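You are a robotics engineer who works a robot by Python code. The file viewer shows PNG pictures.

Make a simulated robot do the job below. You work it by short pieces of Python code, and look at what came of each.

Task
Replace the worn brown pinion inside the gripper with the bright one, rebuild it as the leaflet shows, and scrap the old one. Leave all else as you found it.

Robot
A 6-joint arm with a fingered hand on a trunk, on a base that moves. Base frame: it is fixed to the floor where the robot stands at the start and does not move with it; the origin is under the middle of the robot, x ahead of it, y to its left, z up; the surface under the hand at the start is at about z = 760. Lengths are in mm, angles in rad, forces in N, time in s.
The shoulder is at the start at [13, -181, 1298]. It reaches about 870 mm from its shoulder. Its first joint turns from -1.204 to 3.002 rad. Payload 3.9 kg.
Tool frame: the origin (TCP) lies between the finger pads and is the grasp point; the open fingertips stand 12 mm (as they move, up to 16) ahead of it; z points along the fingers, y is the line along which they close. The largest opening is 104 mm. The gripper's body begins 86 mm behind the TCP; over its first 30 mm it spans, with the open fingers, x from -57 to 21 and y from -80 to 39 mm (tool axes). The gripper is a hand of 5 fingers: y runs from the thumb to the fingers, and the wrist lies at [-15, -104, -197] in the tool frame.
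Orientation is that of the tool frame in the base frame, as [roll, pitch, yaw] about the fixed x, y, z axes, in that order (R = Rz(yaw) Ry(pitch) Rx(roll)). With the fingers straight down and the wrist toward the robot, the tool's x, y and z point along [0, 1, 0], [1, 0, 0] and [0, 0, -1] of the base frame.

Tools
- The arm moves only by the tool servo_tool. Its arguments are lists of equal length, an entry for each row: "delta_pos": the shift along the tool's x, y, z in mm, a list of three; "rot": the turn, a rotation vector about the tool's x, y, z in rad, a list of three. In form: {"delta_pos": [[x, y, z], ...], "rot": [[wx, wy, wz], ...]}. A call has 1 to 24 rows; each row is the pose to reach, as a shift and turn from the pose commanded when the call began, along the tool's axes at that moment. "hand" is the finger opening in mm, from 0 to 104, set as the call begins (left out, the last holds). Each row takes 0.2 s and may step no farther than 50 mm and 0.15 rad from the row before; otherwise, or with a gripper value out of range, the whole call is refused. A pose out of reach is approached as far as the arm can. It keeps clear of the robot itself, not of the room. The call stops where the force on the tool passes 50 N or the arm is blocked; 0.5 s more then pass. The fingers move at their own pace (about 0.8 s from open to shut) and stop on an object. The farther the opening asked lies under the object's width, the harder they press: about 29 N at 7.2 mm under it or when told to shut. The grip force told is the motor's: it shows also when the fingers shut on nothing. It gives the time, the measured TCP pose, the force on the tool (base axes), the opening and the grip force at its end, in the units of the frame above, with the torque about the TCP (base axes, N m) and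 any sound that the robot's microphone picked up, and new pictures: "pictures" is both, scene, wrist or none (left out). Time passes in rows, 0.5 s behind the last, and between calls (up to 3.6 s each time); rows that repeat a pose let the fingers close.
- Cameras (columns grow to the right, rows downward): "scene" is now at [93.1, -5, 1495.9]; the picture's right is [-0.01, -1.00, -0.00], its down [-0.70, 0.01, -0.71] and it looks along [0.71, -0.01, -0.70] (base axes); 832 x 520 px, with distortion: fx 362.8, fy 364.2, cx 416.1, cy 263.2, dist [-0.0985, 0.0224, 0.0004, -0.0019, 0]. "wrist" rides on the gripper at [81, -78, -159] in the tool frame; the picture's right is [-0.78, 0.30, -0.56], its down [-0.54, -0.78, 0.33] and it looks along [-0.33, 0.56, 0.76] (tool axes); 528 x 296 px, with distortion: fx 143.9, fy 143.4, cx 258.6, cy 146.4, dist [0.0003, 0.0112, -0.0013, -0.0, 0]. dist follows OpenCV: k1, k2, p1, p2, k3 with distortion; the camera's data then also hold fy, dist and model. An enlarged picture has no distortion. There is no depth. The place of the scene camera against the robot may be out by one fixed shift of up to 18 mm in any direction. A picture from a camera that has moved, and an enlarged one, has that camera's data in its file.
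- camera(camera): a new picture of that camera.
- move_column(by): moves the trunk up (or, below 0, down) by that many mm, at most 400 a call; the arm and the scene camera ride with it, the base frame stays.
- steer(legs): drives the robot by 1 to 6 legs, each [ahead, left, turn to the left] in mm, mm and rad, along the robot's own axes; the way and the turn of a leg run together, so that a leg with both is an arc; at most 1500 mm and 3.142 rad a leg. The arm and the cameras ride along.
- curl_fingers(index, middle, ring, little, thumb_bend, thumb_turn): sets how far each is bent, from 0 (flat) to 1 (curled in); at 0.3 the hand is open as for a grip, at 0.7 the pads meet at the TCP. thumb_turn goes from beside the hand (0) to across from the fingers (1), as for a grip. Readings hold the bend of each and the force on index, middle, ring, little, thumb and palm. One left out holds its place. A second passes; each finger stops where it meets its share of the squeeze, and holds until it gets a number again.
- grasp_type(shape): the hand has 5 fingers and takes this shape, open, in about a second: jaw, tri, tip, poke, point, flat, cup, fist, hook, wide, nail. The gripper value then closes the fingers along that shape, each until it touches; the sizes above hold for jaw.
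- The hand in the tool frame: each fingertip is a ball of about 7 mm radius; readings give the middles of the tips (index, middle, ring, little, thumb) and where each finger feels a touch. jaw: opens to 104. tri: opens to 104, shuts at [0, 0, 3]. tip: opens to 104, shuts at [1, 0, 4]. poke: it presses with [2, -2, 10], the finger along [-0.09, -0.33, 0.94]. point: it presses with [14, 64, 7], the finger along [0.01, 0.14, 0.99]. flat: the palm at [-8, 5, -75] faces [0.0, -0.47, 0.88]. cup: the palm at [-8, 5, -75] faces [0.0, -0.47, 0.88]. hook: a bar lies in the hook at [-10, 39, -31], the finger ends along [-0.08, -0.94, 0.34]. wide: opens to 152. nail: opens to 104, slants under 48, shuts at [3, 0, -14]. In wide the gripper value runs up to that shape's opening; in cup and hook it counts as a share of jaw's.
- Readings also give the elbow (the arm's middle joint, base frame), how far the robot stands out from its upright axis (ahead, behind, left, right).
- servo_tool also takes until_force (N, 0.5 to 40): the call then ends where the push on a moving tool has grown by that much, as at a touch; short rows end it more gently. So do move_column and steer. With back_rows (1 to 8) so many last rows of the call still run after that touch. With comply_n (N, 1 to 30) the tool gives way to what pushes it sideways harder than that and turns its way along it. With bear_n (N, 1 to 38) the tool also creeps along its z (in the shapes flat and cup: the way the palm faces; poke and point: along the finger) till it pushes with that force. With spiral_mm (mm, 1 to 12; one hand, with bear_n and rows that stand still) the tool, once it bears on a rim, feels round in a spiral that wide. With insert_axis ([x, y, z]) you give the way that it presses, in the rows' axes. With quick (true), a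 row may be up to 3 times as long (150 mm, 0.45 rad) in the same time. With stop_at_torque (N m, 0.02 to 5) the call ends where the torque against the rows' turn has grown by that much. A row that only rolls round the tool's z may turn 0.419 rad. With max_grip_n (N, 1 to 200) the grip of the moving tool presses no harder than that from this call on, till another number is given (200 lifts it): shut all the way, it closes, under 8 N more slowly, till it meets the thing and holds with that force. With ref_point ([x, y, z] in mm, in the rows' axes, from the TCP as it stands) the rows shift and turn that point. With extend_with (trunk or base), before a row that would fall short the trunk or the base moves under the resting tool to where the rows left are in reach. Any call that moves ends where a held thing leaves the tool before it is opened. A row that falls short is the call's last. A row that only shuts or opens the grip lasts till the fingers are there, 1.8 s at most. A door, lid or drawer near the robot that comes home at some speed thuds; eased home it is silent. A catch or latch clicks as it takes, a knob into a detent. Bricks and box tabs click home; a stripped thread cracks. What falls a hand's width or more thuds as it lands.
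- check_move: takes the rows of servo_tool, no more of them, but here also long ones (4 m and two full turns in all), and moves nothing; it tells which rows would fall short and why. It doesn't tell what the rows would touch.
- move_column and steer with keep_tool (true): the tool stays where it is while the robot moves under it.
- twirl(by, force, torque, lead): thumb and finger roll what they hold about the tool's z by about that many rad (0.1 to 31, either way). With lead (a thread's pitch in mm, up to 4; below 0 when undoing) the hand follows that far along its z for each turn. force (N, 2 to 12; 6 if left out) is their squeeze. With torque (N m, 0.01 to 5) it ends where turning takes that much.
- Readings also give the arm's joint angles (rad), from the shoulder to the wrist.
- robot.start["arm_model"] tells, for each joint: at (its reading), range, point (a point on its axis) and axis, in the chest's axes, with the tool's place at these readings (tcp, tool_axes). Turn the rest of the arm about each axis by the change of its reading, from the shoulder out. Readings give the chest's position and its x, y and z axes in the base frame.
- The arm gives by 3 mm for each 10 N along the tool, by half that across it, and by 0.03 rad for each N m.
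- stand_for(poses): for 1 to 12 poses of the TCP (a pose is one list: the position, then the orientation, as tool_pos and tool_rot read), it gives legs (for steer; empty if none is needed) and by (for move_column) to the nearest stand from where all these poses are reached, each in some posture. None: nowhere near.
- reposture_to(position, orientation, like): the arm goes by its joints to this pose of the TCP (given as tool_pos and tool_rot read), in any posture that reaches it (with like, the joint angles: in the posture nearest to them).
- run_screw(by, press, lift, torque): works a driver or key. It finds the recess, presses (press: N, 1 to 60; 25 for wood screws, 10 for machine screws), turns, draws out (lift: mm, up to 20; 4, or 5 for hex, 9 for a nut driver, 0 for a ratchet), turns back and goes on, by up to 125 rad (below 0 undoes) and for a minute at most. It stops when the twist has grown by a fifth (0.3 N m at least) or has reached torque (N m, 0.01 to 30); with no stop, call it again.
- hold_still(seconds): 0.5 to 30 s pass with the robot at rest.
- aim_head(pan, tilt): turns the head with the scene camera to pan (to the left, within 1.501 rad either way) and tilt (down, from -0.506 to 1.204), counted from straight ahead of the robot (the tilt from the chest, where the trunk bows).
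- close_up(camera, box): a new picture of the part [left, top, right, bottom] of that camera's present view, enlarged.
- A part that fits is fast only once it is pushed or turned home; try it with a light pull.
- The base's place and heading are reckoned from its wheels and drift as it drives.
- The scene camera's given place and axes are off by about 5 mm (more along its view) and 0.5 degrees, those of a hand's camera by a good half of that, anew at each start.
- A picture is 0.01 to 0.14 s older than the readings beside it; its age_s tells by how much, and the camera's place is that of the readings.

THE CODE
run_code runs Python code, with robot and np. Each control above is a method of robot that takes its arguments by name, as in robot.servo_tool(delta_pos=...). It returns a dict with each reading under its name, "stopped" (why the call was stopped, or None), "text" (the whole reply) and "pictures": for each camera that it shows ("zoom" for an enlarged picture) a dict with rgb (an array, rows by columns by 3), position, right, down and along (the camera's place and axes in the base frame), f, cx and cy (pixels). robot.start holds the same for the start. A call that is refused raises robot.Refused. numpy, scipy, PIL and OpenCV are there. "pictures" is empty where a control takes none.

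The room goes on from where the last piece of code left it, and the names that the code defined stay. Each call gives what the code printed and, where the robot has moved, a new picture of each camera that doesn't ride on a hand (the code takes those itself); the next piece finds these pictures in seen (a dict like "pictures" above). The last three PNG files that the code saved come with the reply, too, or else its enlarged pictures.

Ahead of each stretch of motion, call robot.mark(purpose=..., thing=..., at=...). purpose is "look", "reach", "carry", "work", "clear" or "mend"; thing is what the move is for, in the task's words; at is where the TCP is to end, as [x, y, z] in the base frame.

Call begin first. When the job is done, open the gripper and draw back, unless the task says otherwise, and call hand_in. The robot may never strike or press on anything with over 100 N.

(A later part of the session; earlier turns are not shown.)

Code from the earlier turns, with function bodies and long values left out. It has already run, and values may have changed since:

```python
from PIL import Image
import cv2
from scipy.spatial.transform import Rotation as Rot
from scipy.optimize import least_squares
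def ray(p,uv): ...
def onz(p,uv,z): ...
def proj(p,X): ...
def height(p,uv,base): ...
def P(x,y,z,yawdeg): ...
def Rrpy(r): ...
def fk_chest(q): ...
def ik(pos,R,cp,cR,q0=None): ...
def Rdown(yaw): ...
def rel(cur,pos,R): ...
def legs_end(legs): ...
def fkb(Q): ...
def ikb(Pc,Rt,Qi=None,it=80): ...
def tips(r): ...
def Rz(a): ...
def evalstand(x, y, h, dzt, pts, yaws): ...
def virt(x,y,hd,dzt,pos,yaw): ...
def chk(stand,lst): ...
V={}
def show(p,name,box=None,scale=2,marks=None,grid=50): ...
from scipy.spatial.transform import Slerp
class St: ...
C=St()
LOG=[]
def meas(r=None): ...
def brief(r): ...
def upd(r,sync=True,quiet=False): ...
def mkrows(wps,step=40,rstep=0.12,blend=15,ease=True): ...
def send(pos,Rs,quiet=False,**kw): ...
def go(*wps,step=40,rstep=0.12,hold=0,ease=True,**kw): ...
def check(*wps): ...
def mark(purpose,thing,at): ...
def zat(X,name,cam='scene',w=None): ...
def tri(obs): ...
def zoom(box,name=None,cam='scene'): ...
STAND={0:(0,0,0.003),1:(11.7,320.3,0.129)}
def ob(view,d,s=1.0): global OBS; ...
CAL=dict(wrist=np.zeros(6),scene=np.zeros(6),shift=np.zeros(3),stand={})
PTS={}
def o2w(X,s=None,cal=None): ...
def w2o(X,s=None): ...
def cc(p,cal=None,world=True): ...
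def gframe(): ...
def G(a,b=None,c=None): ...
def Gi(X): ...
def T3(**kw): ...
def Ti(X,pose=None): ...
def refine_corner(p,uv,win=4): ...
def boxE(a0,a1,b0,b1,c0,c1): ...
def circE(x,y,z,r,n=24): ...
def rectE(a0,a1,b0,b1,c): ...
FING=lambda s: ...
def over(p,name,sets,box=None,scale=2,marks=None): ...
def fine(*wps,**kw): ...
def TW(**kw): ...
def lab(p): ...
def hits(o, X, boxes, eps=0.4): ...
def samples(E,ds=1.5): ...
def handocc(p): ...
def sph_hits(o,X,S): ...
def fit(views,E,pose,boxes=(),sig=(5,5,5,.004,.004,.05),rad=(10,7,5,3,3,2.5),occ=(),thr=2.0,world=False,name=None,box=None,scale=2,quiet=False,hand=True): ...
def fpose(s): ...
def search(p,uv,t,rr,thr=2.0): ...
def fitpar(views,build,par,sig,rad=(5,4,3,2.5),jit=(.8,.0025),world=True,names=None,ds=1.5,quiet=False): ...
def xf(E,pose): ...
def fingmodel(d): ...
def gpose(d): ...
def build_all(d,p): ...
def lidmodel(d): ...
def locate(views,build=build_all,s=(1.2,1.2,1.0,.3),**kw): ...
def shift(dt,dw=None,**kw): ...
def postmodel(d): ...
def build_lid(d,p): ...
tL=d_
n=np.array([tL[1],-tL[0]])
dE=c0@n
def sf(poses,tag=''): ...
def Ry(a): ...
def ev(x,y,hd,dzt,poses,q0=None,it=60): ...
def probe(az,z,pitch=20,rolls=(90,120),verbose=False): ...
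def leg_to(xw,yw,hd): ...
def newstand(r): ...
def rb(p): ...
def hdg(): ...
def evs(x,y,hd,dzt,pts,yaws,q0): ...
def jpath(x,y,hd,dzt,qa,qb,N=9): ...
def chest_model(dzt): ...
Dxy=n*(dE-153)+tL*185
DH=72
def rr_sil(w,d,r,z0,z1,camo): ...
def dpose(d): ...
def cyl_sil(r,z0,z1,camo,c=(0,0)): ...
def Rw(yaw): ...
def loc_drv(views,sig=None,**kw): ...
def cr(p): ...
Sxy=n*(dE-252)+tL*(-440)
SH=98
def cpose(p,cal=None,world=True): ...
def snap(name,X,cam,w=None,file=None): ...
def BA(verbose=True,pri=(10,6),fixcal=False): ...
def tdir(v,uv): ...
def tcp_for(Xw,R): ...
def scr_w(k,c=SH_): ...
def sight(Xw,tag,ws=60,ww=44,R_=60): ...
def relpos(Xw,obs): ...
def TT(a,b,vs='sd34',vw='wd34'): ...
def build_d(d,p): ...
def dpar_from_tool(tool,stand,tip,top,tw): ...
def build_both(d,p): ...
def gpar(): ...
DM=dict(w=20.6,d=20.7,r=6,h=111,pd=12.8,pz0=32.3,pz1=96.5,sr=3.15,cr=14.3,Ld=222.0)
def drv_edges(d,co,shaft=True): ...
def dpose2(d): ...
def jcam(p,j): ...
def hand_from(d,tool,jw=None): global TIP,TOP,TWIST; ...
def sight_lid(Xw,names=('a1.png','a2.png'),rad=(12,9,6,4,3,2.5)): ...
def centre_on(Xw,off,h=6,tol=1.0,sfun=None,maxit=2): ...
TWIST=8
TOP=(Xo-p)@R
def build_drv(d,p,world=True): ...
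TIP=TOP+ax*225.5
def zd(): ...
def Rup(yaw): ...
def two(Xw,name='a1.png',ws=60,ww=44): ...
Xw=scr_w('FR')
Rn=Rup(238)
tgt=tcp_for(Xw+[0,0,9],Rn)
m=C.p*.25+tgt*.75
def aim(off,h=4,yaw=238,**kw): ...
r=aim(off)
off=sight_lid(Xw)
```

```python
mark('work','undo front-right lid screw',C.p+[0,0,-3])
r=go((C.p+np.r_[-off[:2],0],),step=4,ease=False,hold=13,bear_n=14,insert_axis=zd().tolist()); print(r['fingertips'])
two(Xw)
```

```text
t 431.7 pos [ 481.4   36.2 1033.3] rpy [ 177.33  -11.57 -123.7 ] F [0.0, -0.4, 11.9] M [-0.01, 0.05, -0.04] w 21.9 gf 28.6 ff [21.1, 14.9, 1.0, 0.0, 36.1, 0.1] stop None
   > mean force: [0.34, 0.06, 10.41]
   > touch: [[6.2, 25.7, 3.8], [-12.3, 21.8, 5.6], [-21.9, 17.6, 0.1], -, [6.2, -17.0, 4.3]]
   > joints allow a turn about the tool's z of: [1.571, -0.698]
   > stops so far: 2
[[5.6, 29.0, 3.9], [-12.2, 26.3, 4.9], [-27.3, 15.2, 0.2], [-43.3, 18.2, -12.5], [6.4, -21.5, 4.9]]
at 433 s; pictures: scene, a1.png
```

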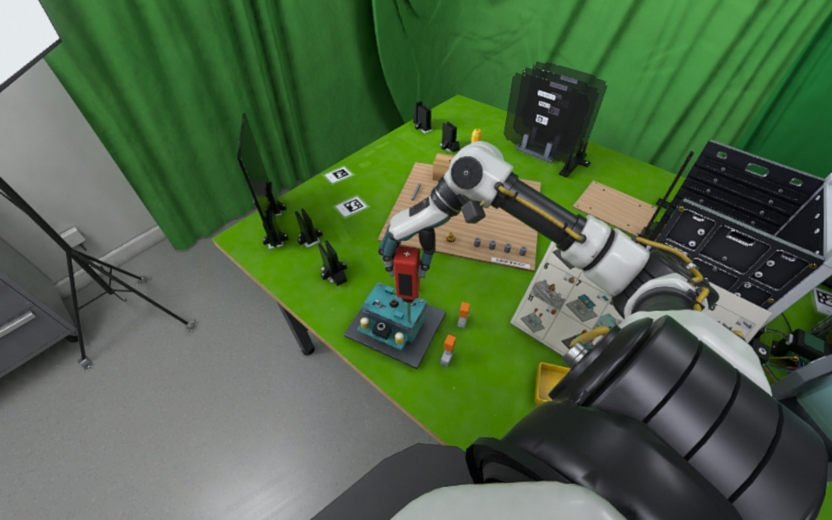

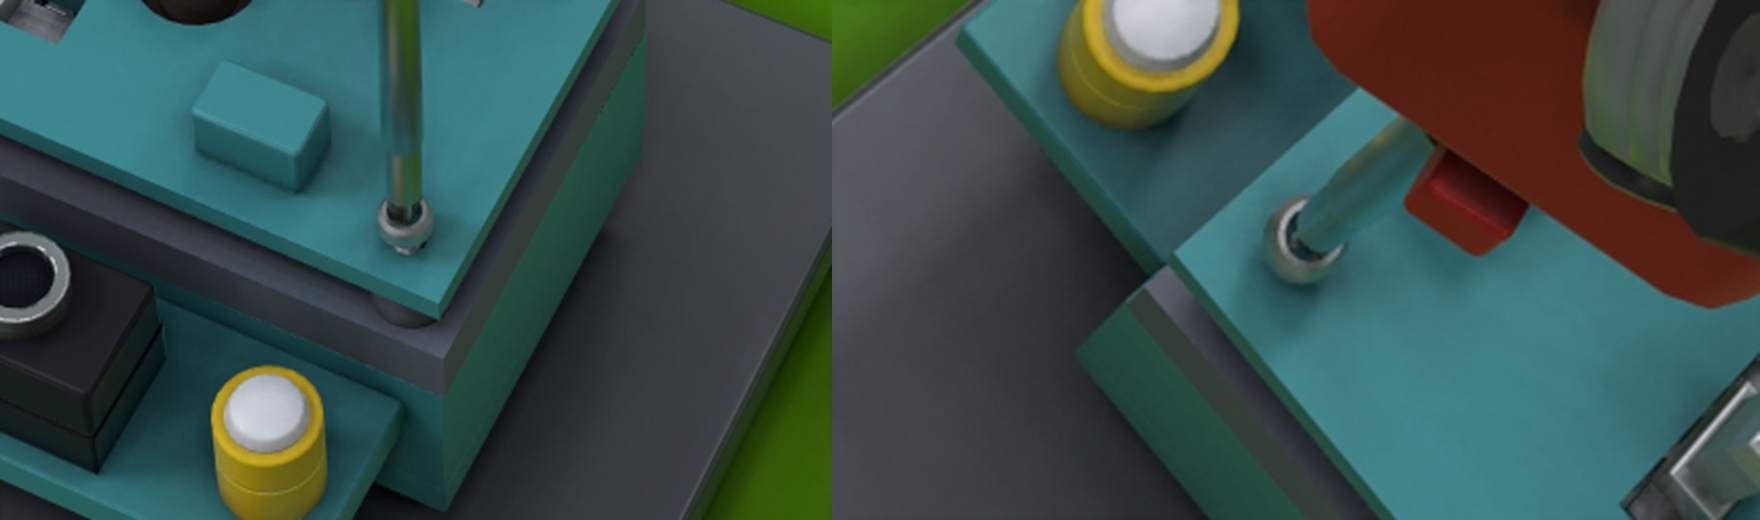

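```python
mark('clear','front-right lid screw',C.p+[0,0,16])
r=go((C.p+[0,0,25],),step=5,ease=False); upd(r,quiet=True); two(Xw)
for i,l in enumerate(LOG):
    if 28<=i<=60: print(i,l['time_s'],l.get('robot x, y, heading'),l.get('trunk travel left (down, up)'),l['tool_pos'],np.round(np.degrees(l['tool_rot']),0),np.round(l['joint angles'],2),l['grip_width'],l['stopped'])
print(CAL['stand'],Dxy,DH,Sxy,SH)
```

```text
t 435.8 pos [ 477.6   38.  1051.3] rpy [ 177.67  -11.63 -123.82] F [-0.4, 0.1, -3.3] M [-0.04, 0.0, 0.01] w 21.4 gf 28.9 ff [18.7, 15.9, 1.0, 0.0, 35.1, 0.0] stop None
   > touch: [[5.6, 24.9, 4.1], [-12.5, 22.8, 7.1], [-22.3, 16.7, 1.3], -, [2.0, -18.2, 5.1]]
   > joints allow a turn about the tool's z of: [1.396, -0.698]
   > stops so far: 2
28 47.5 [11.7, 320.2, 0.129] [-400.0, 57.0] [469.3, 110.3, 852.0] [180.   0. 112.] [-0.05  0.28  0.    2.    0.38 -1.28 -0.14] 37.4 None
29 48.9 [11.7, 320.2, 0.129] [-400.0, 57.0] [467.5, 111.0, 846.4] [180.   0. 112.] [-0.06  0.27  0.    1.99  0.37 -1.26 -0.14] 37.4 None
30 51.0 [11.6, 320.2, 0.129] [-400.0, 57.0] [466.4, 109.5, 847.4] [180.   0. 112.] [-0.06  0.28  0.    1.99  0.38 -1.26 -0.14] 20.6 None
31 52.5 [11.7, 320.2, 0.129] [-400.0, 57.0] [465.1, 110.5, 852.6] [180.   0. 112.] [-0.06  0.28  0.    2.01  0.38 -1.28 -0.13] 19.8 None
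32 53.6 [11.7, 320.2, 0.129] [-400.0, 57.0] [465.2, 110.2, 879.2] [180.   0. 112.] [-0.04  0.31  0.    2.08  0.39 -1.35 -0.09] 19.8 None
33 56.3 [11.7, 320.2, 0.129] [-400.0, 57.0] [565.6, 184.0, 773.7] [180.   0. 112.] [ 0.27  0.01  0.    1.41  0.19 -1.04 -0.3 ] 19.7 None
34 57.2 [11.7, 320.2, 0.129] [-400.0, 57.0] [564.8, 187.2, 767.2] [-180.    0.  112.] [ 0.26  0.    0.    1.39  0.18 -1.02 -0.3 ] 19.7 None
35 59.1 [11.7, 320.2, 0.129] [-400.0, 57.0] [563.1, 188.1, 762.1] [-180.    0.  112.] [ 0.27  0.    0.    1.37  0.18 -1.   -0.31] 19.7 stopped in row 7: the force on the tool changed by as much as was asked; the commanded pose now lies on the row's line, as far along as the tool got
36 60.4 [11.7, 320.2, 0.129] [-400.0, 57.0] [565.2, 186.7, 764.8] [-180.    0.  112.] [ 0.27  0.    0.    1.37  0.18 -1.01 -0.31] 40.7 None
37 61.6 [11.6, 320.2, 0.129] [-400.0, 57.0] [564.9, 185.9, 803.1] [180.   0. 112.] [ 0.27  0.    0.    1.5   0.17 -1.13 -0.28] 37.3 None
38 64.6 [11.7, 320.2, 0.129] [-400.0, 57.0] [516.2, -58.2, 1019.7] [-180.   -0.   75.] [ 0.06  0.96  0.    2.06  0.59 -1.43  0.76] 37.3 None
39 65.5 [11.7, 320.2, 0.129] [-400.0, 57.0] [516.1, -58.4, 1019.4] [-180.   -0.   75.] [ 0.06  0.96  0.    2.06  0.59 -1.43  0.76] 94.1 None
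40 67.3 [11.7, 320.2, 0.129] [-347.0, 111.0] [516.0, -58.8, 1018.1] [-180.   -0.   75.] [ 0.07  1.23  0.    2.14  0.79 -1.39  0.93] 95.9 None
41 94.3 [11.7, 320.2, 0.129] [-251.0, 207.0] [517.8, -57.7, 889.5] [-176.    2.   76.] [-0.01  1.36  0.    2.15  0.82 -1.28  1.01] 95.9 None
42 99.7 [11.7, 320.2, 0.129] [-251.0, 207.0] [631.1, -110.5, 1031.9] [-180.   -0.   69.] [-0.3   2.3   0.    1.7   1.6  -0.61  1.05] 95.9 None
43 106.0 [43.2, 287.8, 0.6] [-251.0, 206.0] [789.2, 181.8, 1034.1] [180.   0.  96.] [-0.3   2.3   0.    1.7   1.6  -0.62  1.06] 95.9 stopped in leg 1: the robot was blocked (the scanner: something stands in the base's way); the commanded pose is now the measured one
44 108.1 [43.2, 287.8, 0.6] [-251.0, 206.0] [789.2, 181.8, 1034.1] [180.   0.  96.] [-0.3   2.3   0.    1.7   1.6  -0.62  1.06] 95.9 None
45 115.2 [43.2, 287.8, 0.6] [-151.0, 306.0] [788.9, 180.7, 1035.8] [180.   0.  96.] [ 0.08  2.37  0.    1.66  1.9  -0.82  0.79] 95.9 None
46 118.0 [110.2, 231.8, 1.005] [-150.0, 307.0] [839.6, 431.8, 1034.1] [-180.    0.  120.] [ 0.08  2.37  0.    1.66  1.9  -0.82  0.79] 95.9 None
47 122.7 [110.1, 231.7, 1.005] [-150.0, 307.0] [953.0, 344.9, 1038.6] [-180.    0.  117.] [ 1.7   0.79  0.    0.96  0.22 -1.79 -0.09] 95.9 None
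48 130.5 [115.0, 233.4, 1.207] [-151.0, 307.0] [916.8, 508.8, 1038.4] [-180.   -0.  128.] [ 1.69  0.78  0.    0.96  0.22 -1.79 -0.09] 95.9 stopped in leg 1: the robot was blocked (no touch is felt); the commanded pose is now the measured one
49 137.5 [115.0, 233.4, 1.207] [-151.0, 307.0] [934.9, 535.7, 971.7] [180.   0. 131.] [ 1.56  0.79  0.    0.91  0.32 -1.63 -0.1 ] 74.1 None
50 138.8 [107.6, 231.8, 1.208] [-150.0, 307.0] [936.0, 535.4, 970.4] [180.   0. 131.] [ 1.61  0.78  0.    0.84  0.28 -1.6  -0.13] 74.5 None
51 140.0 [107.6, 231.8, 1.208] [-150.0, 307.0] [932.4, 536.8, 948.7] [-180.    0.  132.] [ 1.5   0.8   0.    0.92  0.35 -1.6  -0.09] 57.3 None
52 142.6 [107.6, 231.8, 1.208] [-150.0, 307.0] [932.3, 536.9, 948.6] [-180.    0.  132.] [ 1.5   0.8   0.    0.91  0.35 -1.6  -0.09] 30.1 None
53 145.0 [107.6, 231.8, 1.208] [-150.0, 307.0] [932.7, 537.1, 1029.8] [-180.    0.  132.] [ 1.88  0.71  0.    0.61  0.1  -1.6  -0.21] 29.2 None
54 147.2 [107.6, 231.8, 1.208] [-150.0, 307.0] [833.6, 600.7, 1025.6] [180.  -0. 133.] [ 1.56  0.61  0.    1.2   0.21 -1.89  0.05] 28.4 None
55 149.0 [20.7, 205.0, 1.205] [-150.0, 307.0] [742.4, 570.7, 1024.1] [180.  -0. 133.] [ 1.56  0.61  0.    1.2   0.21 -1.89  0.05] 29.6 None
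56 154.1 [20.7, 205.0, 1.205] [-453.0, 4.0] [744.1, 570.9, 1022.8] [180.  -0. 133.] [ 0.79  0.53  0.    0.97  0.27 -1.17  0.17] 28.8 None
57 158.9 [207.9, -389.6, 1.67] [-452.0, 5.0] [685.5, 264.3, 1023.5] [180.  -0. 159.] [ 0.79  0.53  0.    0.97  0.27 -1.17  0.17] 28.8 None
58 160.1 [207.9, -389.6, 1.67] [-452.0, 5.0] [684.7, 264.6, 1023.2] [180.  -0. 159.] [ 0.79  0.53  0.    0.97  0.27 -1.17  0.17] 28.5 None
59 163.0 [207.9, -389.6, 1.67] [-452.0, 5.0] [476.6, 159.1, 1063.6] [-180.    0. -126.] [ 0.54  0.56  0.    1.69  1.03 -1.7  -0.6 ] 28.2 None
60 164.1 [207.9, -389.6, 1.67] [-452.0, 5.0] [475.6, 159.8, 1039.8] [-180.    0. -126.] [ 0.51  0.54  0.    1.66  1.   -1.66 -0.64] 28.2 None
{0: array([ 0.78, -0.44, -0.01]), 2: array([0., 0., 0.]), 3: array([ 0.06, -0.45,  0.01]), 4: array([-0.99,  0.65,  0.01]), 5: array([-1.2 , -1.07,  0.01]), 6: array([-0.83, -2.25,  0.01]), 7: array([4.68, 3.51, 0.03])} [112.15 232.4 ] 72 [ 215.9  -391.83] 98
at 436 s; pictures: scene, a1.png
```

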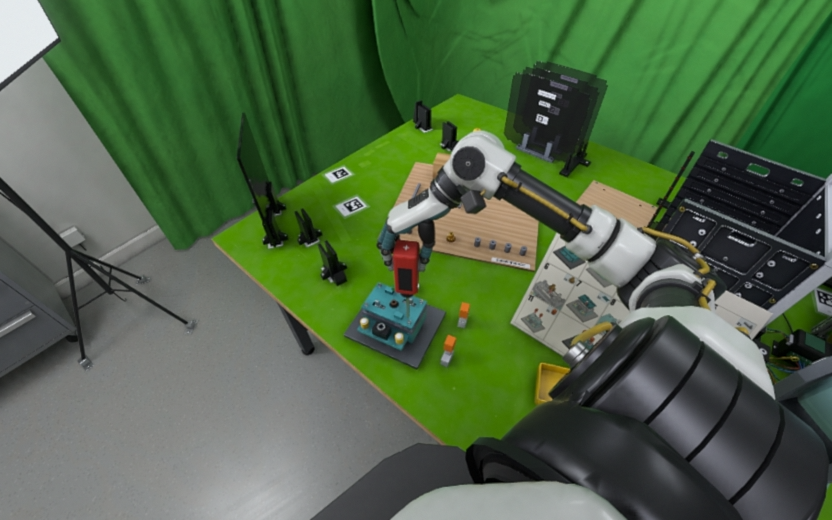

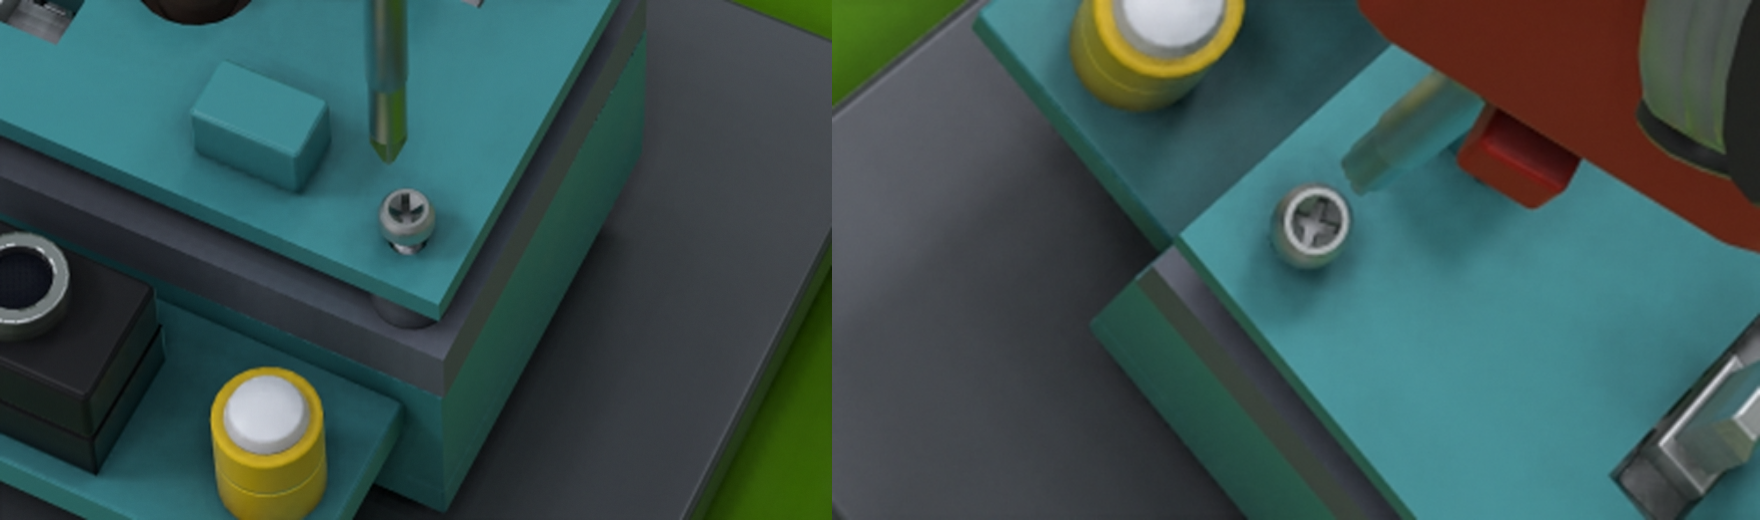

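```python
def Qd():
    a=np.cross(zd(),[0,0,1.]); ang=np.arcsin(np.linalg.norm(a)); return Rot.from_rotvec(a/max(np.linalg.norm(a),1e-9)*ang).as_matrix()
HOLE=np.array([930,548,841.])
print(PTS.keys())
for gap in (160,170,180):
  xy=n*(dE-gap)+tL*185
  for yw in (120,126,132,140):
    Rr=Rdown(yw)@Qd(); poses=[(HOLE+[0,0,dz]-Rr@TIP,Rr) for dz in (14,-30,-68)]
    Q,err,marg,sv,el=ev(xy[0],xy[1],70,-250,poses,q0=np.array([1.6,.7,0,.9,.3,-1.6,-.1]))
    print(gap,yw,np.round(err,1),np.round(marg,2),np.round(sv,0),np.round(Q[0],2))
Rr=Rdown(159+1.7)@Qd(); Q,err,marg,sv,el=ev(213,-389,97.7,53,[((685,270,1025),Rr)],q0=np.array([.79,.53,0,.97,.27,-1.17,.17])); print(Q,err,marg)
```

```text
dict_keys(['BL', 'BR', 'FL', 'FR', 'L1', 'L2', 'L3', 'L4', 'R1', 'R2', 'R3', 'R4', 'bF', 'bR', 'brg', 'd1', 'd2', 'dh', 'dtop', 'h1', 'h2', 'h3', 'h4', 'k1', 'k2', 'k3', 'k4', 'lab1', 'p1', 'p2', 'p3', 'p4', 'pin', 'r1', 'sBL', 'sFL', 'sFR', 't1', 't2', 't3', 't4', 'yh', 'ytop', 'sBR'])
160 120 [0. 0. 0.] [0.42 0.42 0.46] [31. 39. 42.] [ 1.8   0.78  0.    0.71  0.22 -1.59  0.08]
160 126 [0. 0. 0.] [0.45 0.43 0.46] [23. 34. 38.] [ 1.89  0.78  0.    0.59  0.24 -1.56 -0.05]
160 132 [0.1 0.  0. ] [0.21 0.44 0.47] [ 0. 26. 32.] [ 2.12  0.76  0.    0.25  0.15 -1.43 -0.22]
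160 140 [11.3  0.8  0. ] [0.11 0.24 0.48] [ 7.  0. 20.] [ 2.2   0.77  0.    0.14  0.18 -1.42 -0.38]
170 120 [0. 0. 0.] [0.49 0.47 0.5 ] [21. 33. 38.] [ 1.92  0.75  0.    0.53  0.15 -1.5   0.04]
170 126 [0.6 0.  0. ] [0.19 0.49 0.51] [ 0. 26. 33.] [ 2.12  0.75  0.    0.22  0.09 -1.38 -0.12]
170 132 [8.6 0.  0. ] [0.11 0.41 0.52] [ 6. 12. 24.] [ 2.18  0.75  0.    0.14  0.11 -1.36 -0.24]
170 140 [17.7 10.   2. ] [0.07 0.15 0.25] [10.  5.  0.] [ 2.22  0.77  0.    0.1   0.16 -1.37 -0.39]
180 120 [1.9 0.  0. ] [0.17 0.55 0.55] [ 0. 24. 32.] [ 2.12  0.73  0.    0.21  0.02 -1.33 -0.01]
180 126 [9. 0. 0.] [0.07 0.36 0.57] [ 8. 10. 24.] [ 2.2   0.74  0.    0.1   0.04 -1.29 -0.13]
180 132 [15.8  5.6  0. ] [0.07 0.16 0.33] [9. 4. 6.] [ 2.21  0.75  0.    0.1   0.1  -1.31 -0.25]
180 140 [25.  16.7 11.9] [0.07 0.09 0.18] [10.  9.  5.] [ 2.21  0.77  0.    0.1   0.17 -1.35 -0.39]
[[ 0.71  0.66  0.    1.03  0.59 -1.11  0.2 ]] [0.] [0.9]
at 436 s; pictures: none, as the robot has not moved
```

```python
Rt_=Rdown(hdg()+52)@Qd(); pt=rb([600,-545,1045])
mark('carry','red driver back to its block',[932,540,950])
Rm=Slerp([0,1],Rot.from_matrix([C.R,Rt_]))(.15).as_matrix(); m=C.p*.88+pt*.12; m[2]=C.p[2]+20
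m2=C.p*.6+pt*.4; m2[2]=C.p[2]+20; Rm2=Slerp([0,1],Rot.from_matrix([C.R,Rt_]))(.45).as_matrix()
r=go((m,Rm),(m2,Rm2),(pt,Rt_),step=35,rstep=.13); print(r['joint angles'],r['stands out'])
xy=n*(dE-250)+tL*185; L=leg_to(xy[0],xy[1],70); print(xy,L)
```

```text
t 439.6 pos [ 694.7  261.8 1042.8] rpy [178.25 -11.97 148.45] F [-0.1, 0.4, -2.5] M [-0.03, 0.0, 0.01] w 21.4 gf 29.0 ff [18.9, 13.7, 0.7, 0.0, 32.7, 0.0] stop None
   > touch: [[7.0, 26.5, 3.9], [-12.5, 23.4, 6.6], [-22.3, 16.1, 1.4], -, [4.2, -16.8, 4.5]]
   > joints allow a turn about the tool's z of: [1.047, -0.873]
   > stops so far: 2
[0.717, 0.607, 0.0, 1.089, 0.379, -1.171, 0.452] [644.0, 316.0, 292.0, 628.0]
[ 20.13 201.72] [568.9285381729608, 257.5608651655832, -0.4807260992405664]
at 440 s; pictures: scene
```

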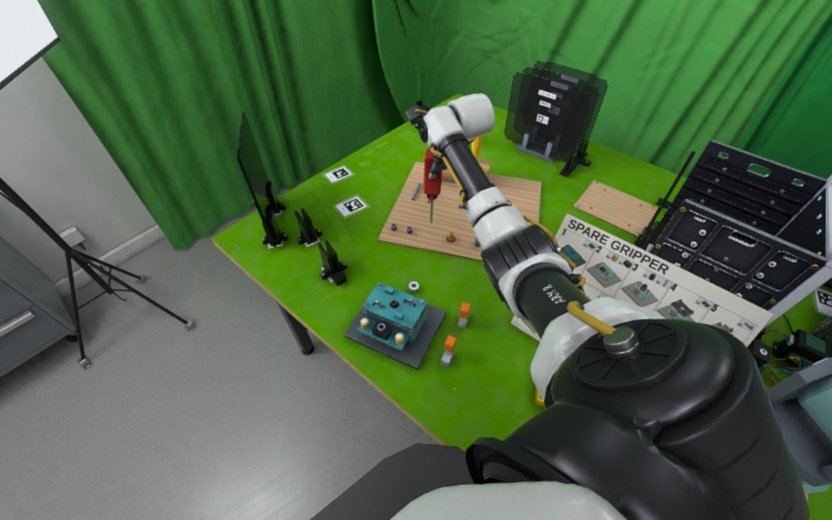

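```python
r=robot.steer(legs=[L]); upd(r); newstand(r); print(r['robot x, y, heading'])
if not r['stopped']:
    r=robot.move_column(by=-302,keep_tool=True); upd(r); print(r['trunk travel left (down, up)'],r['joint angles'])
    r=robot.aim_head(pan=-0.95,tilt=0.62); upd(r,quiet=True)
```

```text
t 443.8 pos [ 760.6  545.1 1044.7] rpy [178.25 -11.97 121.01] F [-0.8, 0.0, -3.1] M [-0.04, 0.01, 0.03] w 21.4 gf 29.3 ff [18.8, 13.7, 0.7, 0.0, 32.5, 0.0] stop None
   > touch: [[7.1, 25.5, 4.0], [-12.7, 23.7, 5.8], [-22.2, 16.5, 0.7], -, [3.6, -16.0, 5.2]]
   > stops so far: 2
stand 8 (29.0, 190.8, 1.196) [-14.06  -2.6    0.03]
[29.0, 190.8, 1.196]
t 449.1 pos [ 759.8  544.8 1045.4] rpy [178.25 -11.97 121.01] F [0.8, 0.0, -3.2] M [-0.02, -0.01, 0.03] w 21.4 gf 29.0 ff [18.2, 14.9, 0.1, 0.1, 33.3, 0.1] stop None
   > touch: [[6.5, 24.4, 4.2], [-11.0, 22.7, 5.8], -, -, [4.1, -17.2, 5.6]]
   > stops so far: 2
[-150.0, 307.0] [1.555, 0.677, 0.0, 1.246, 0.305, -1.883, 0.332]
at 450 s; pictures: scene
```

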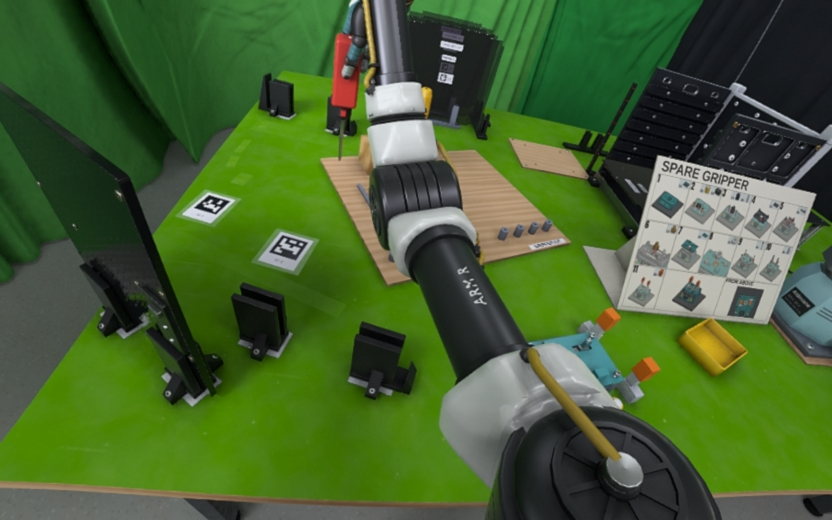

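```python
print({k:np.round(v,0).tolist() for k,v in PTS.items() if k[0] in 'htkdplyr'})
def ovl(v,name,keys=None,scale=1.5):
    q=cc(v); im=v['rgb'].copy(); im=cv2.resize(im,None,fx=scale,fy=scale,interpolation=cv2.INTER_CUBIC)
    for k,X in PTS.items():
        if keys and k not in keys: continue
        u=proj(q,X)
        if 0<u[0]<v['rgb'].shape[1] and 0<u[1]<v['rgb'].shape[0]:
            c=tuple(int(round((x+.5)*scale-.5)) for x in u); cv2.drawMarker(im,c,(255,0,255),cv2.MARKER_CROSS,9,1); cv2.putText(im,k,(c[0]+4,c[1]-4),0,.45,(255,255,0),1)
    for u in range(50,v['rgb'].shape[1],50): x=int((u+.5)*scale-.5); cv2.line(im,(x,0),(x,8),(255,255,0),1); cv2.putText(im,str(u),(x-12,20),0,.4,(255,255,0),1)
    for u in range(50,v['rgb'].shape[0],50): y=int((u+.5)*scale-.5); cv2.line(im,(0,y),(8,y),(255,255,0),1); cv2.putText(im,str(u),(10,y+4),0,.4,(255,255,0),1)
    Image.fromarray(im).save(name)
a=snap('s50',w2o(PTS['h2']),'scene',w=139); ovl(a,'a1.png')
b=snap('s51',w2o(PTS['t1']),'scene',w=160); ovl(b,'a2.png')
c=snap('w50',w2o(HOLE),'wrist',w=200); ovl(c,'a3.png',scale=2)
```

```text
{'d1': [627.0, 413.0, 784.0], 'd2': [661.0, 376.0, 784.0], 'dh': [929.0, 549.0, 839.0], 'dtop': [930.0, 548.0, 995.0], 'h1': [803.0, 223.0, 793.0], 'h2': [834.0, 190.0, 793.0], 'h3': [864.0, 158.0, 793.0], 'h4': [895.0, 125.0, 793.0], 'k1': [869.0, 563.0, 839.0], 'k2': [998.0, 424.0, 839.0], 'k3': [920.0, 611.0, 839.0], 'k4': [1048.0, 473.0, 839.0], 'lab1': [812.0, 161.0, 768.0], 'p1': [602.0, 631.0, 760.0], 'p2': [607.0, 565.0, 760.0], 'p3': [523.0, 558.0, 760.0], 'p4': [518.0, 624.0, 760.0], 'pin': [749.0, 281.0, 795.0], 'r1': [749.0, 499.0, 777.0], 't1': [595.0, 623.0, 760.0], 't2': [599.0, 572.0, 760.0], 't3': [548.0, 568.0, 761.0], 't4': [543.0, 619.0, 760.0], 'yh': [988.0, 487.0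, 839.0], 'ytop': [987.0, 490.0, 965.0]}
at 450 s; pictures: a1.png, a2.png, a3.png
```

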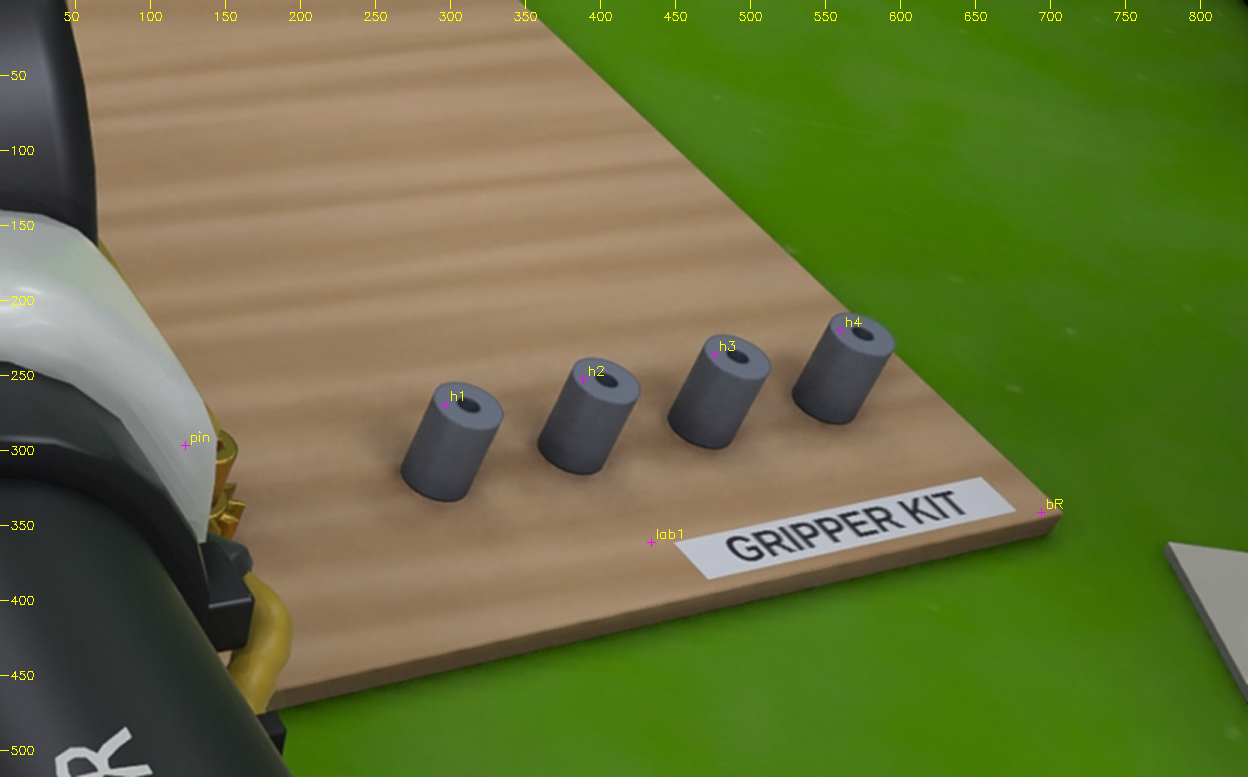

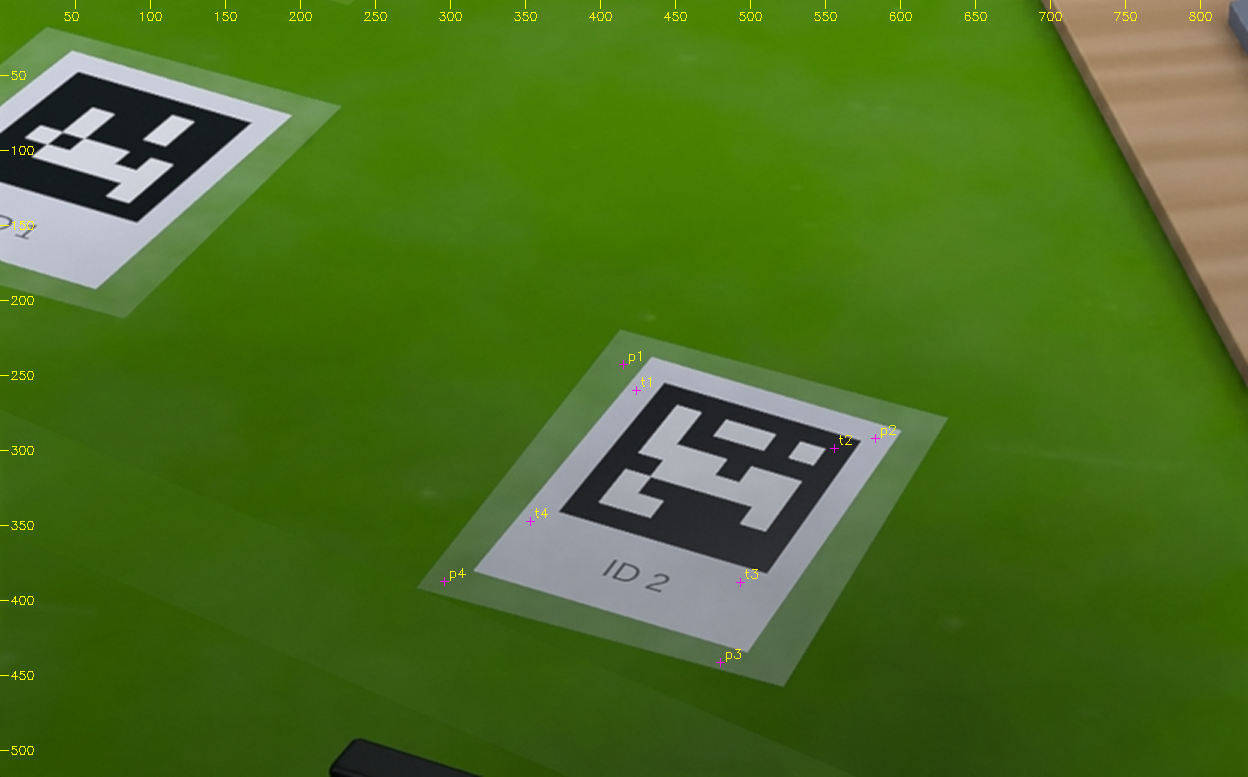

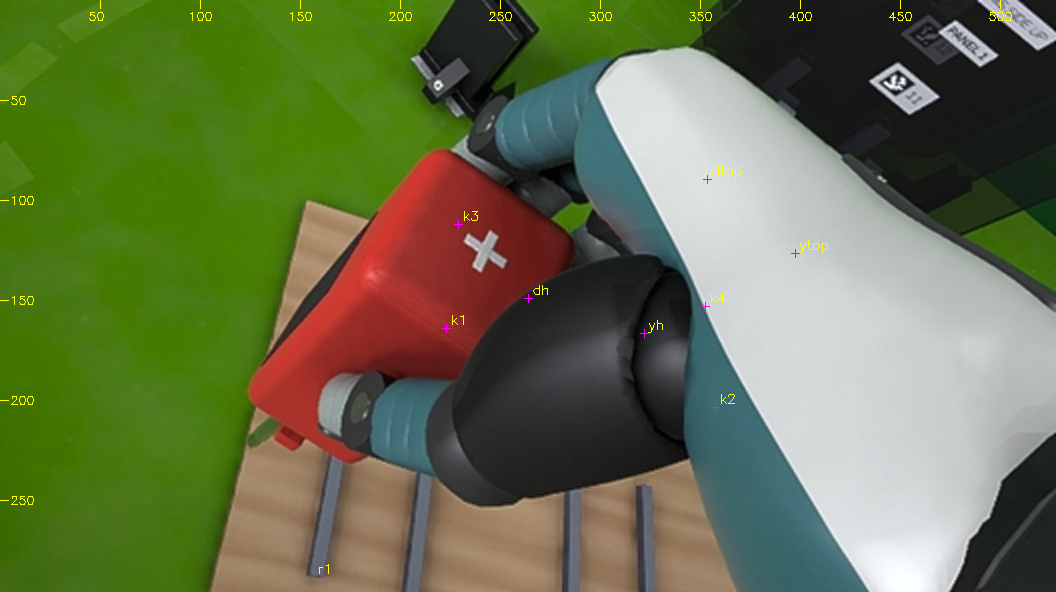

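```python
def reloc(obs,scale=1.5):
    """obs: {view:{landmark:(x,y) in the overlay picture}} -> corrects the present stand"""
    s=C.stand; d0=CAL['stand'].get(s,np.zeros(3)).copy()
    def f(x):
        CAL['stand'][s]=d0+x*[1,1,.001]; out=[]
        for vn,dd in obs.items():
            q=cc(V[vn])
            for k,uv in dd.items():
                X=PTS[k] if isinstance(k,str) else np.array(k)
                out+=list((proj(q,X)-((np.array(uv)+.5)/scale-.5))*np.linalg.norm(X-q['position'])/q['f'])
        return np.r_[out,x/40]
    so=least_squares(f,np.zeros(3),loss='soft_l1'); e=f(so.x)[:-3]
    w=o2w([*STAND[s][:2],0]); print('stand',s,'change',so.x,'rms mm %.2f'%np.sqrt((e**2).mean()),'world',w[:2],np.degrees(STAND[s][2]+CAL['stand'][s][2]),'gap',dE-n@w[:2])
reloc({'s50':dict(h1=(468,405),h2=(606,380),h3=(737,356),h4=(862,333),lab1=(674,543),bR=(1062,514)),
       's51':dict(t1=(664,383),t2=(860,440),t3=(766,573),t4=(559,511),p1=(652,357),p2=(901,431),p3=(748,652),p4=(474,571))})
xy=n*(dE-168)+tL*188; L=leg_to(xy[0],xy[1],70); print(xy,L)
```

```text
stand 8 change [-2.93  0.37  6.52] rms mm 0.15 world [ 12.01 188.57] 70.75879932949415 gap 261.8593445317479
[ 96.97 230.5 ] [68.39996868375084, -65.79446240039675, -0.013243546661598105]
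at 450 s; pictures: none, as the robot has not moved
```

```python
r=robot.steer(legs=[L]); upd(r); newstand(r)
w=o2w([*STAND[C.stand][:2],0]); print(w,dE-n@w[:2])
Rn=Rup(122); tgt=tcp_for(HOLE+[0,0,16],Rn); print(tgt); check((tgt,Rn),(tgt-[0,0,85],Rn))
```

```text
t 451.8 pos [ 853.9  573.8 1043.4] rpy [178.36 -11.97 120.21] F [-0.6, 0.7, -2.1] M [-0.01, 0.0, 0.01] w 21.2 gf 29.4 ff [18.3, 14.6, 0.0, 0.0, 33.1, 0.1] stop None
   > touch: [[7.7, 24.3, 3.6], [-11.1, 23.0, 6.0], -, -, [4.7, -17.5, 5.5]]
   > stops so far: 2
stand 9 (113.2, 228.4, 1.185) [-18.52   1.02   0.04]
[ 94.68 229.42   0.  ] 170.51141856290602
[ 960.87  513.27 1036.71]
every row is in reach
at 452 s; pictures: scene
```

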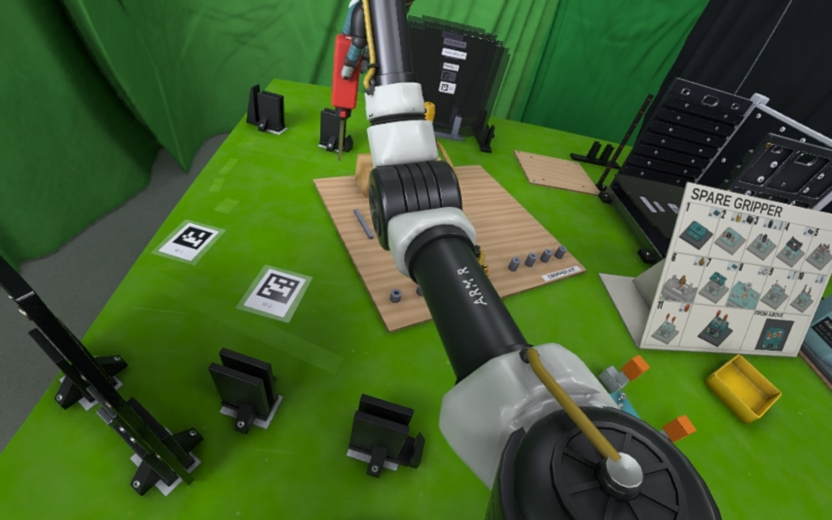

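```python
mark('carry','red driver back to its block',tgt-[0,0,85])
m=C.p*.3+tgt*.7; m[2]=C.p[2]
r=go((m,Rn),(tgt,Rn),step=22)
p,R=meas(); a=snap('s52',w2o(HOLE)+[0,0,15],'scene',w=100); c=snap('w52',w2o(HOLE),'wrist',w=70)
PTS['tip']=o2w(p+R@TIP); ovl(a,'a1.png'); ovl(c,'a2.png',scale=2); PTS.pop('tip')
```

```text
t 453.9 pos [ 962.   513.1 1037.3] rpy [178.25 -11.86 120.03] F [-0.3, 0.5, -4.2] M [-0.03, -0.01, -0.03] w 21.2 gf 29.0 ff [18.5, 14.6, 0.1, 0.1, 32.9, 0.0] stop None
   > touch: [[7.1, 25.4, 4.4], [-10.4, 22.6, 6.1], -, -, [6.2, -16.7, 3.8]]
   > joints allow a turn about the tool's z of: [0.524, 0.0]
   > stops so far: 2
at 454 s; pictures: scene, a1.png, a2.png
```

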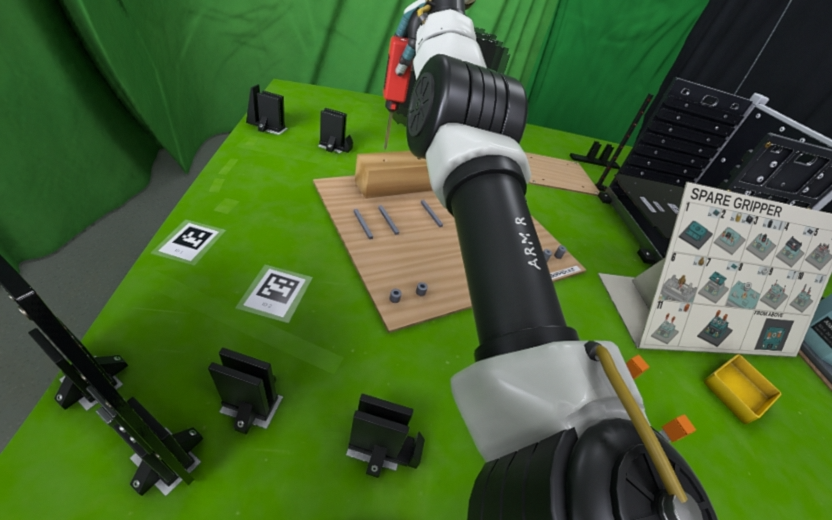

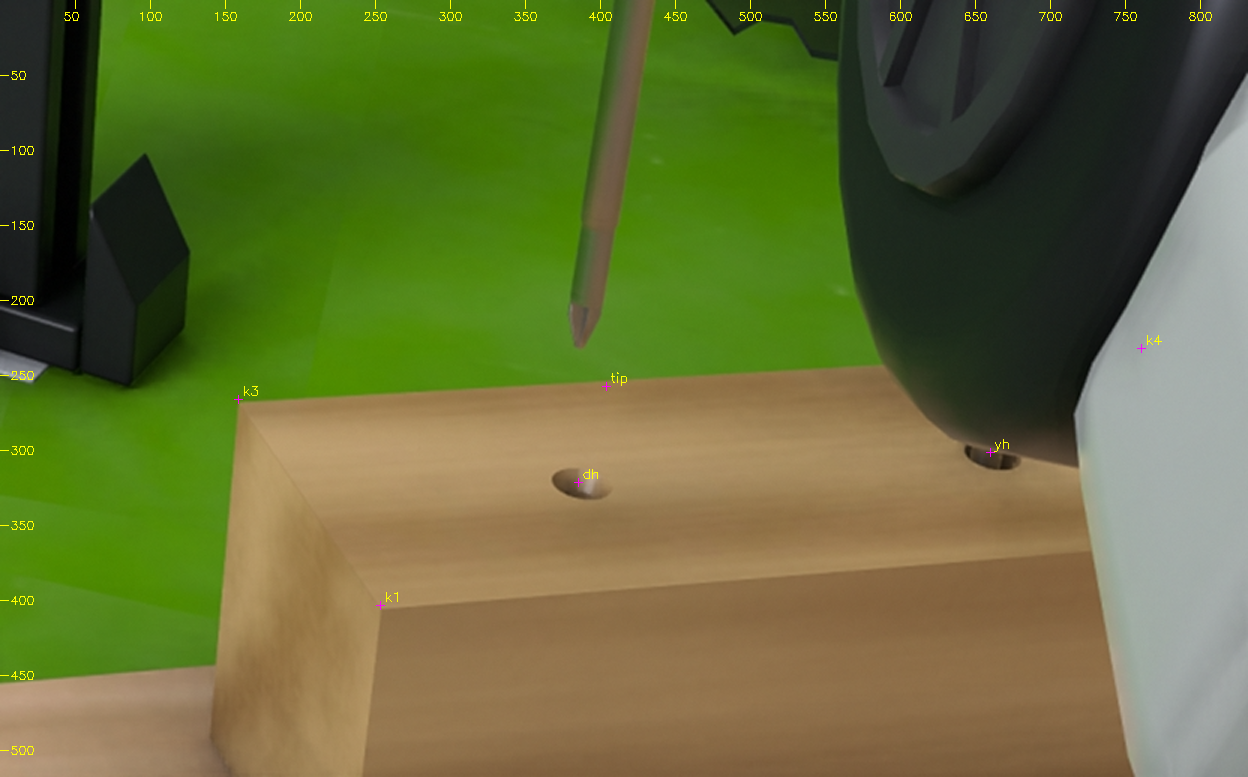

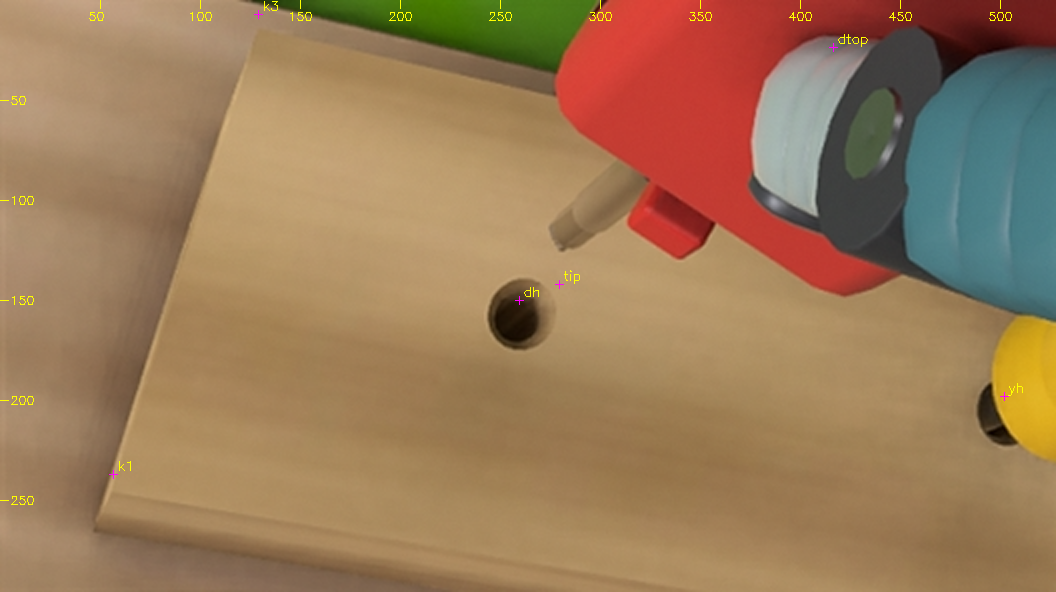

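```python
def U(uv,s): return (np.array(uv,float)+.5)/s-.5
def rel2(sv,wv,ts,hs,tw,hw,ss=1.5,sw=2):
    T,e1=tri([(cr(V[sv]),U(ts,ss)),(cr(V[wv]),U(tw,sw))]); H,e2=tri([(cr(V[sv]),U(hs,ss)),(cr(V[wv]),U(hw,sw))])
    print('tip',T,'%.1f'%e1,'hole',H,'%.1f'%e2,'off',T-H); return T,H
T,H=rel2('s52','w52',(579,347),(582,483),(556,243),(522,314)); p,R=meas(); print((T-p)@R)
b=snap('s53',p+R@[-10,0,60],'scene',w=160); d_=snap('w53',p+R@[0,0,-30],'wrist',w=130); ovl(b,'a1.png'); ovl(d_,'a2.png',scale=2)
```

```text
tip [962.84 518.84 862.55] 0.6 hole [958.49 513.7  839.54] 0.6 off [ 4.35  5.14 23.02]
[-31.46  -1.66 171.98]
at 454 s; pictures: a1.png, a2.png
```

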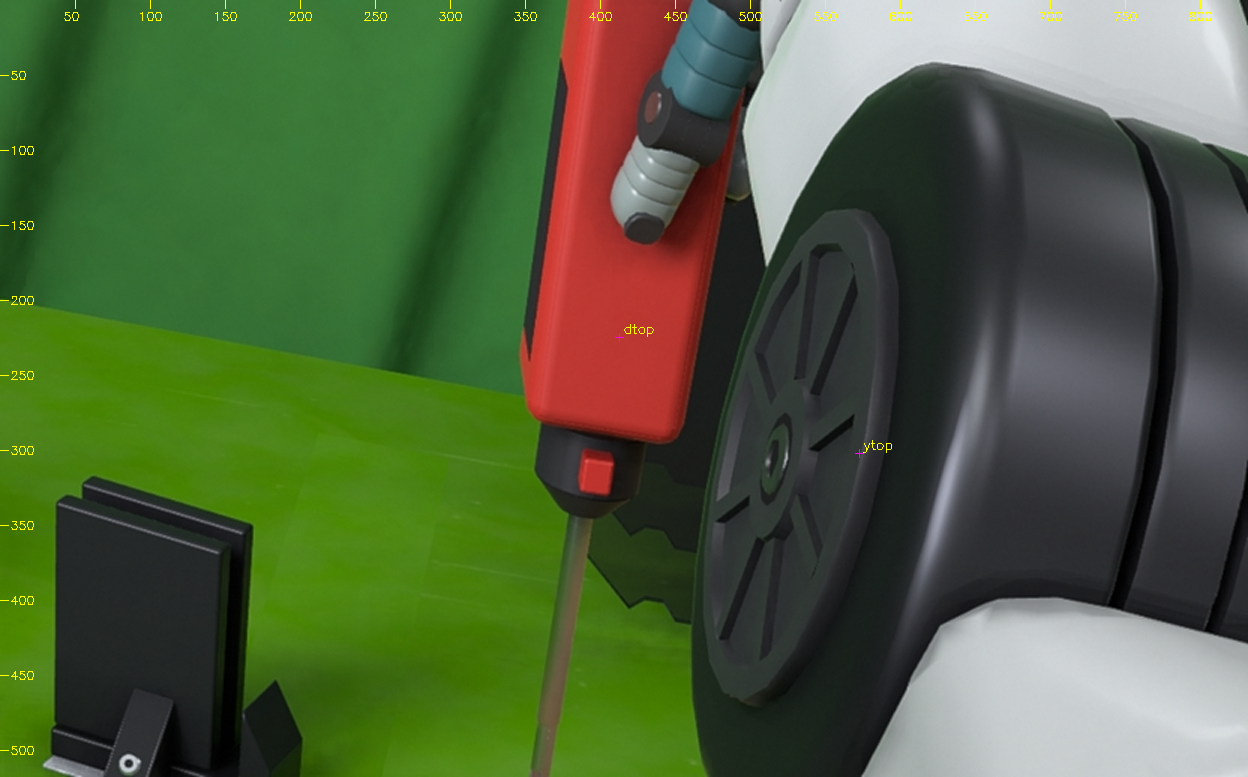

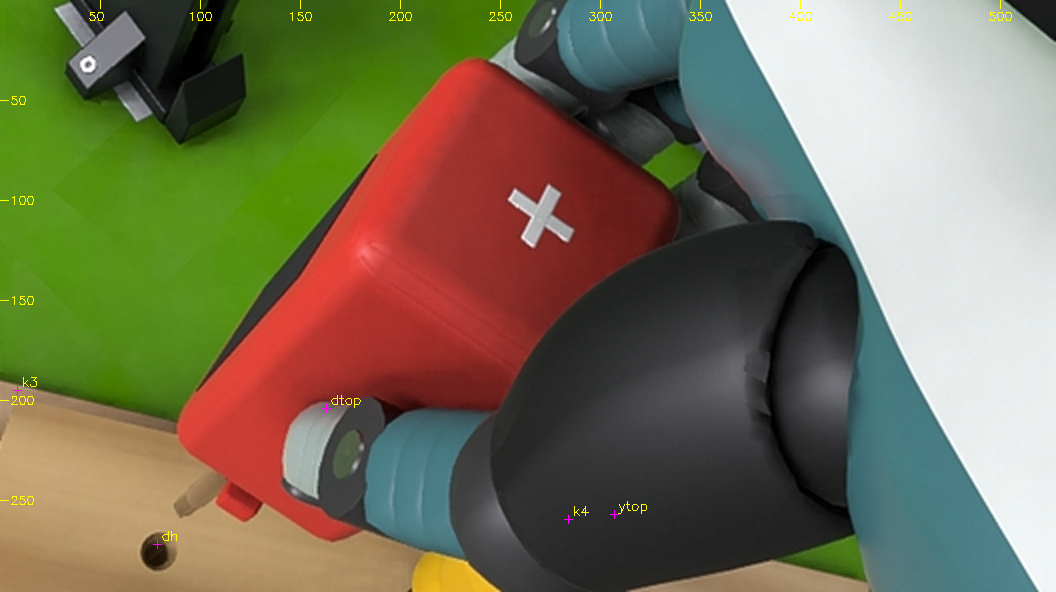

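```python
vs=[V[k] for k in ('s52','w52','s53','w53')]
for v in vs: v['jid']=v['cam']
d=dict(gpar(),**DM,**dpar_from_tool((p,R),C.stand,(T-p)@R+zd()*2,TOP,TWIST))
d=fitpar(vs,build_d,d,dict(tx=3,ty=3,tz=4,rx=1.5,ry=1.5,dyaw=6),rad=(12,9,6,4,3,2.5),jit=(1.5,.004),ds=2); hand_from(d,(p,R))
print(w2o([d['tx'],d['ty'],d['tz']]))
```

```text
n [53, 42, 217, 162] med 0.24 tx=931.43(1.83) ty=552.69(1.28) tz=860.70(1.98) rx=0.88(0.25) ry=-0.33(0.77) dyaw=-66.41(0.31)
TIP [-31.4   -2.53 173.86] TOP [ 12.75   1.29 -47.24] twist 8.4
[961.91 518.82 860.7 ]
at 454 s; pictures: none, as the robot has not moved
```

```python
off=np.array([3.9,5.1,21.2]); Rn=Rup(121)
pn=C.p+np.r_[-off[:2],6-off[2]]+C.R@TIP-Rn@TIP
r=go((pn,Rn),step=6)
p,R=meas(); a=snap('s54',w2o(HOLE)+[0,0,15],'scene',w=70); c=snap('w54',w2o(HOLE),'wrist',w=50)
Image.fromarray(np.hstack([cv2.resize(a['rgb'],(832,520)),cv2.resize(c['rgb'],(928,520))])).save('a1.png')
```

```text
t 455.3 pos [ 958.9  511.1 1023.5] rpy [178.99 -11.4  118.83] F [-0.5, -0.2, -3.5] M [-0.01, -0.02, 0.02] w 21.2 gf 29.0 ff [18.5, 14.4, 0.0, 0.0, 32.8, 0.0] stop None
   > touch: [[7.0, 26.2, 3.7], [-11.4, 23.4, 6.0], -, -, [6.0, -17.2, 5.2]]
   > joints allow a turn about the tool's z of: [0.524, -0.175]
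   > stops so far: 2
at 455 s; pictures: scene, a1.png
```

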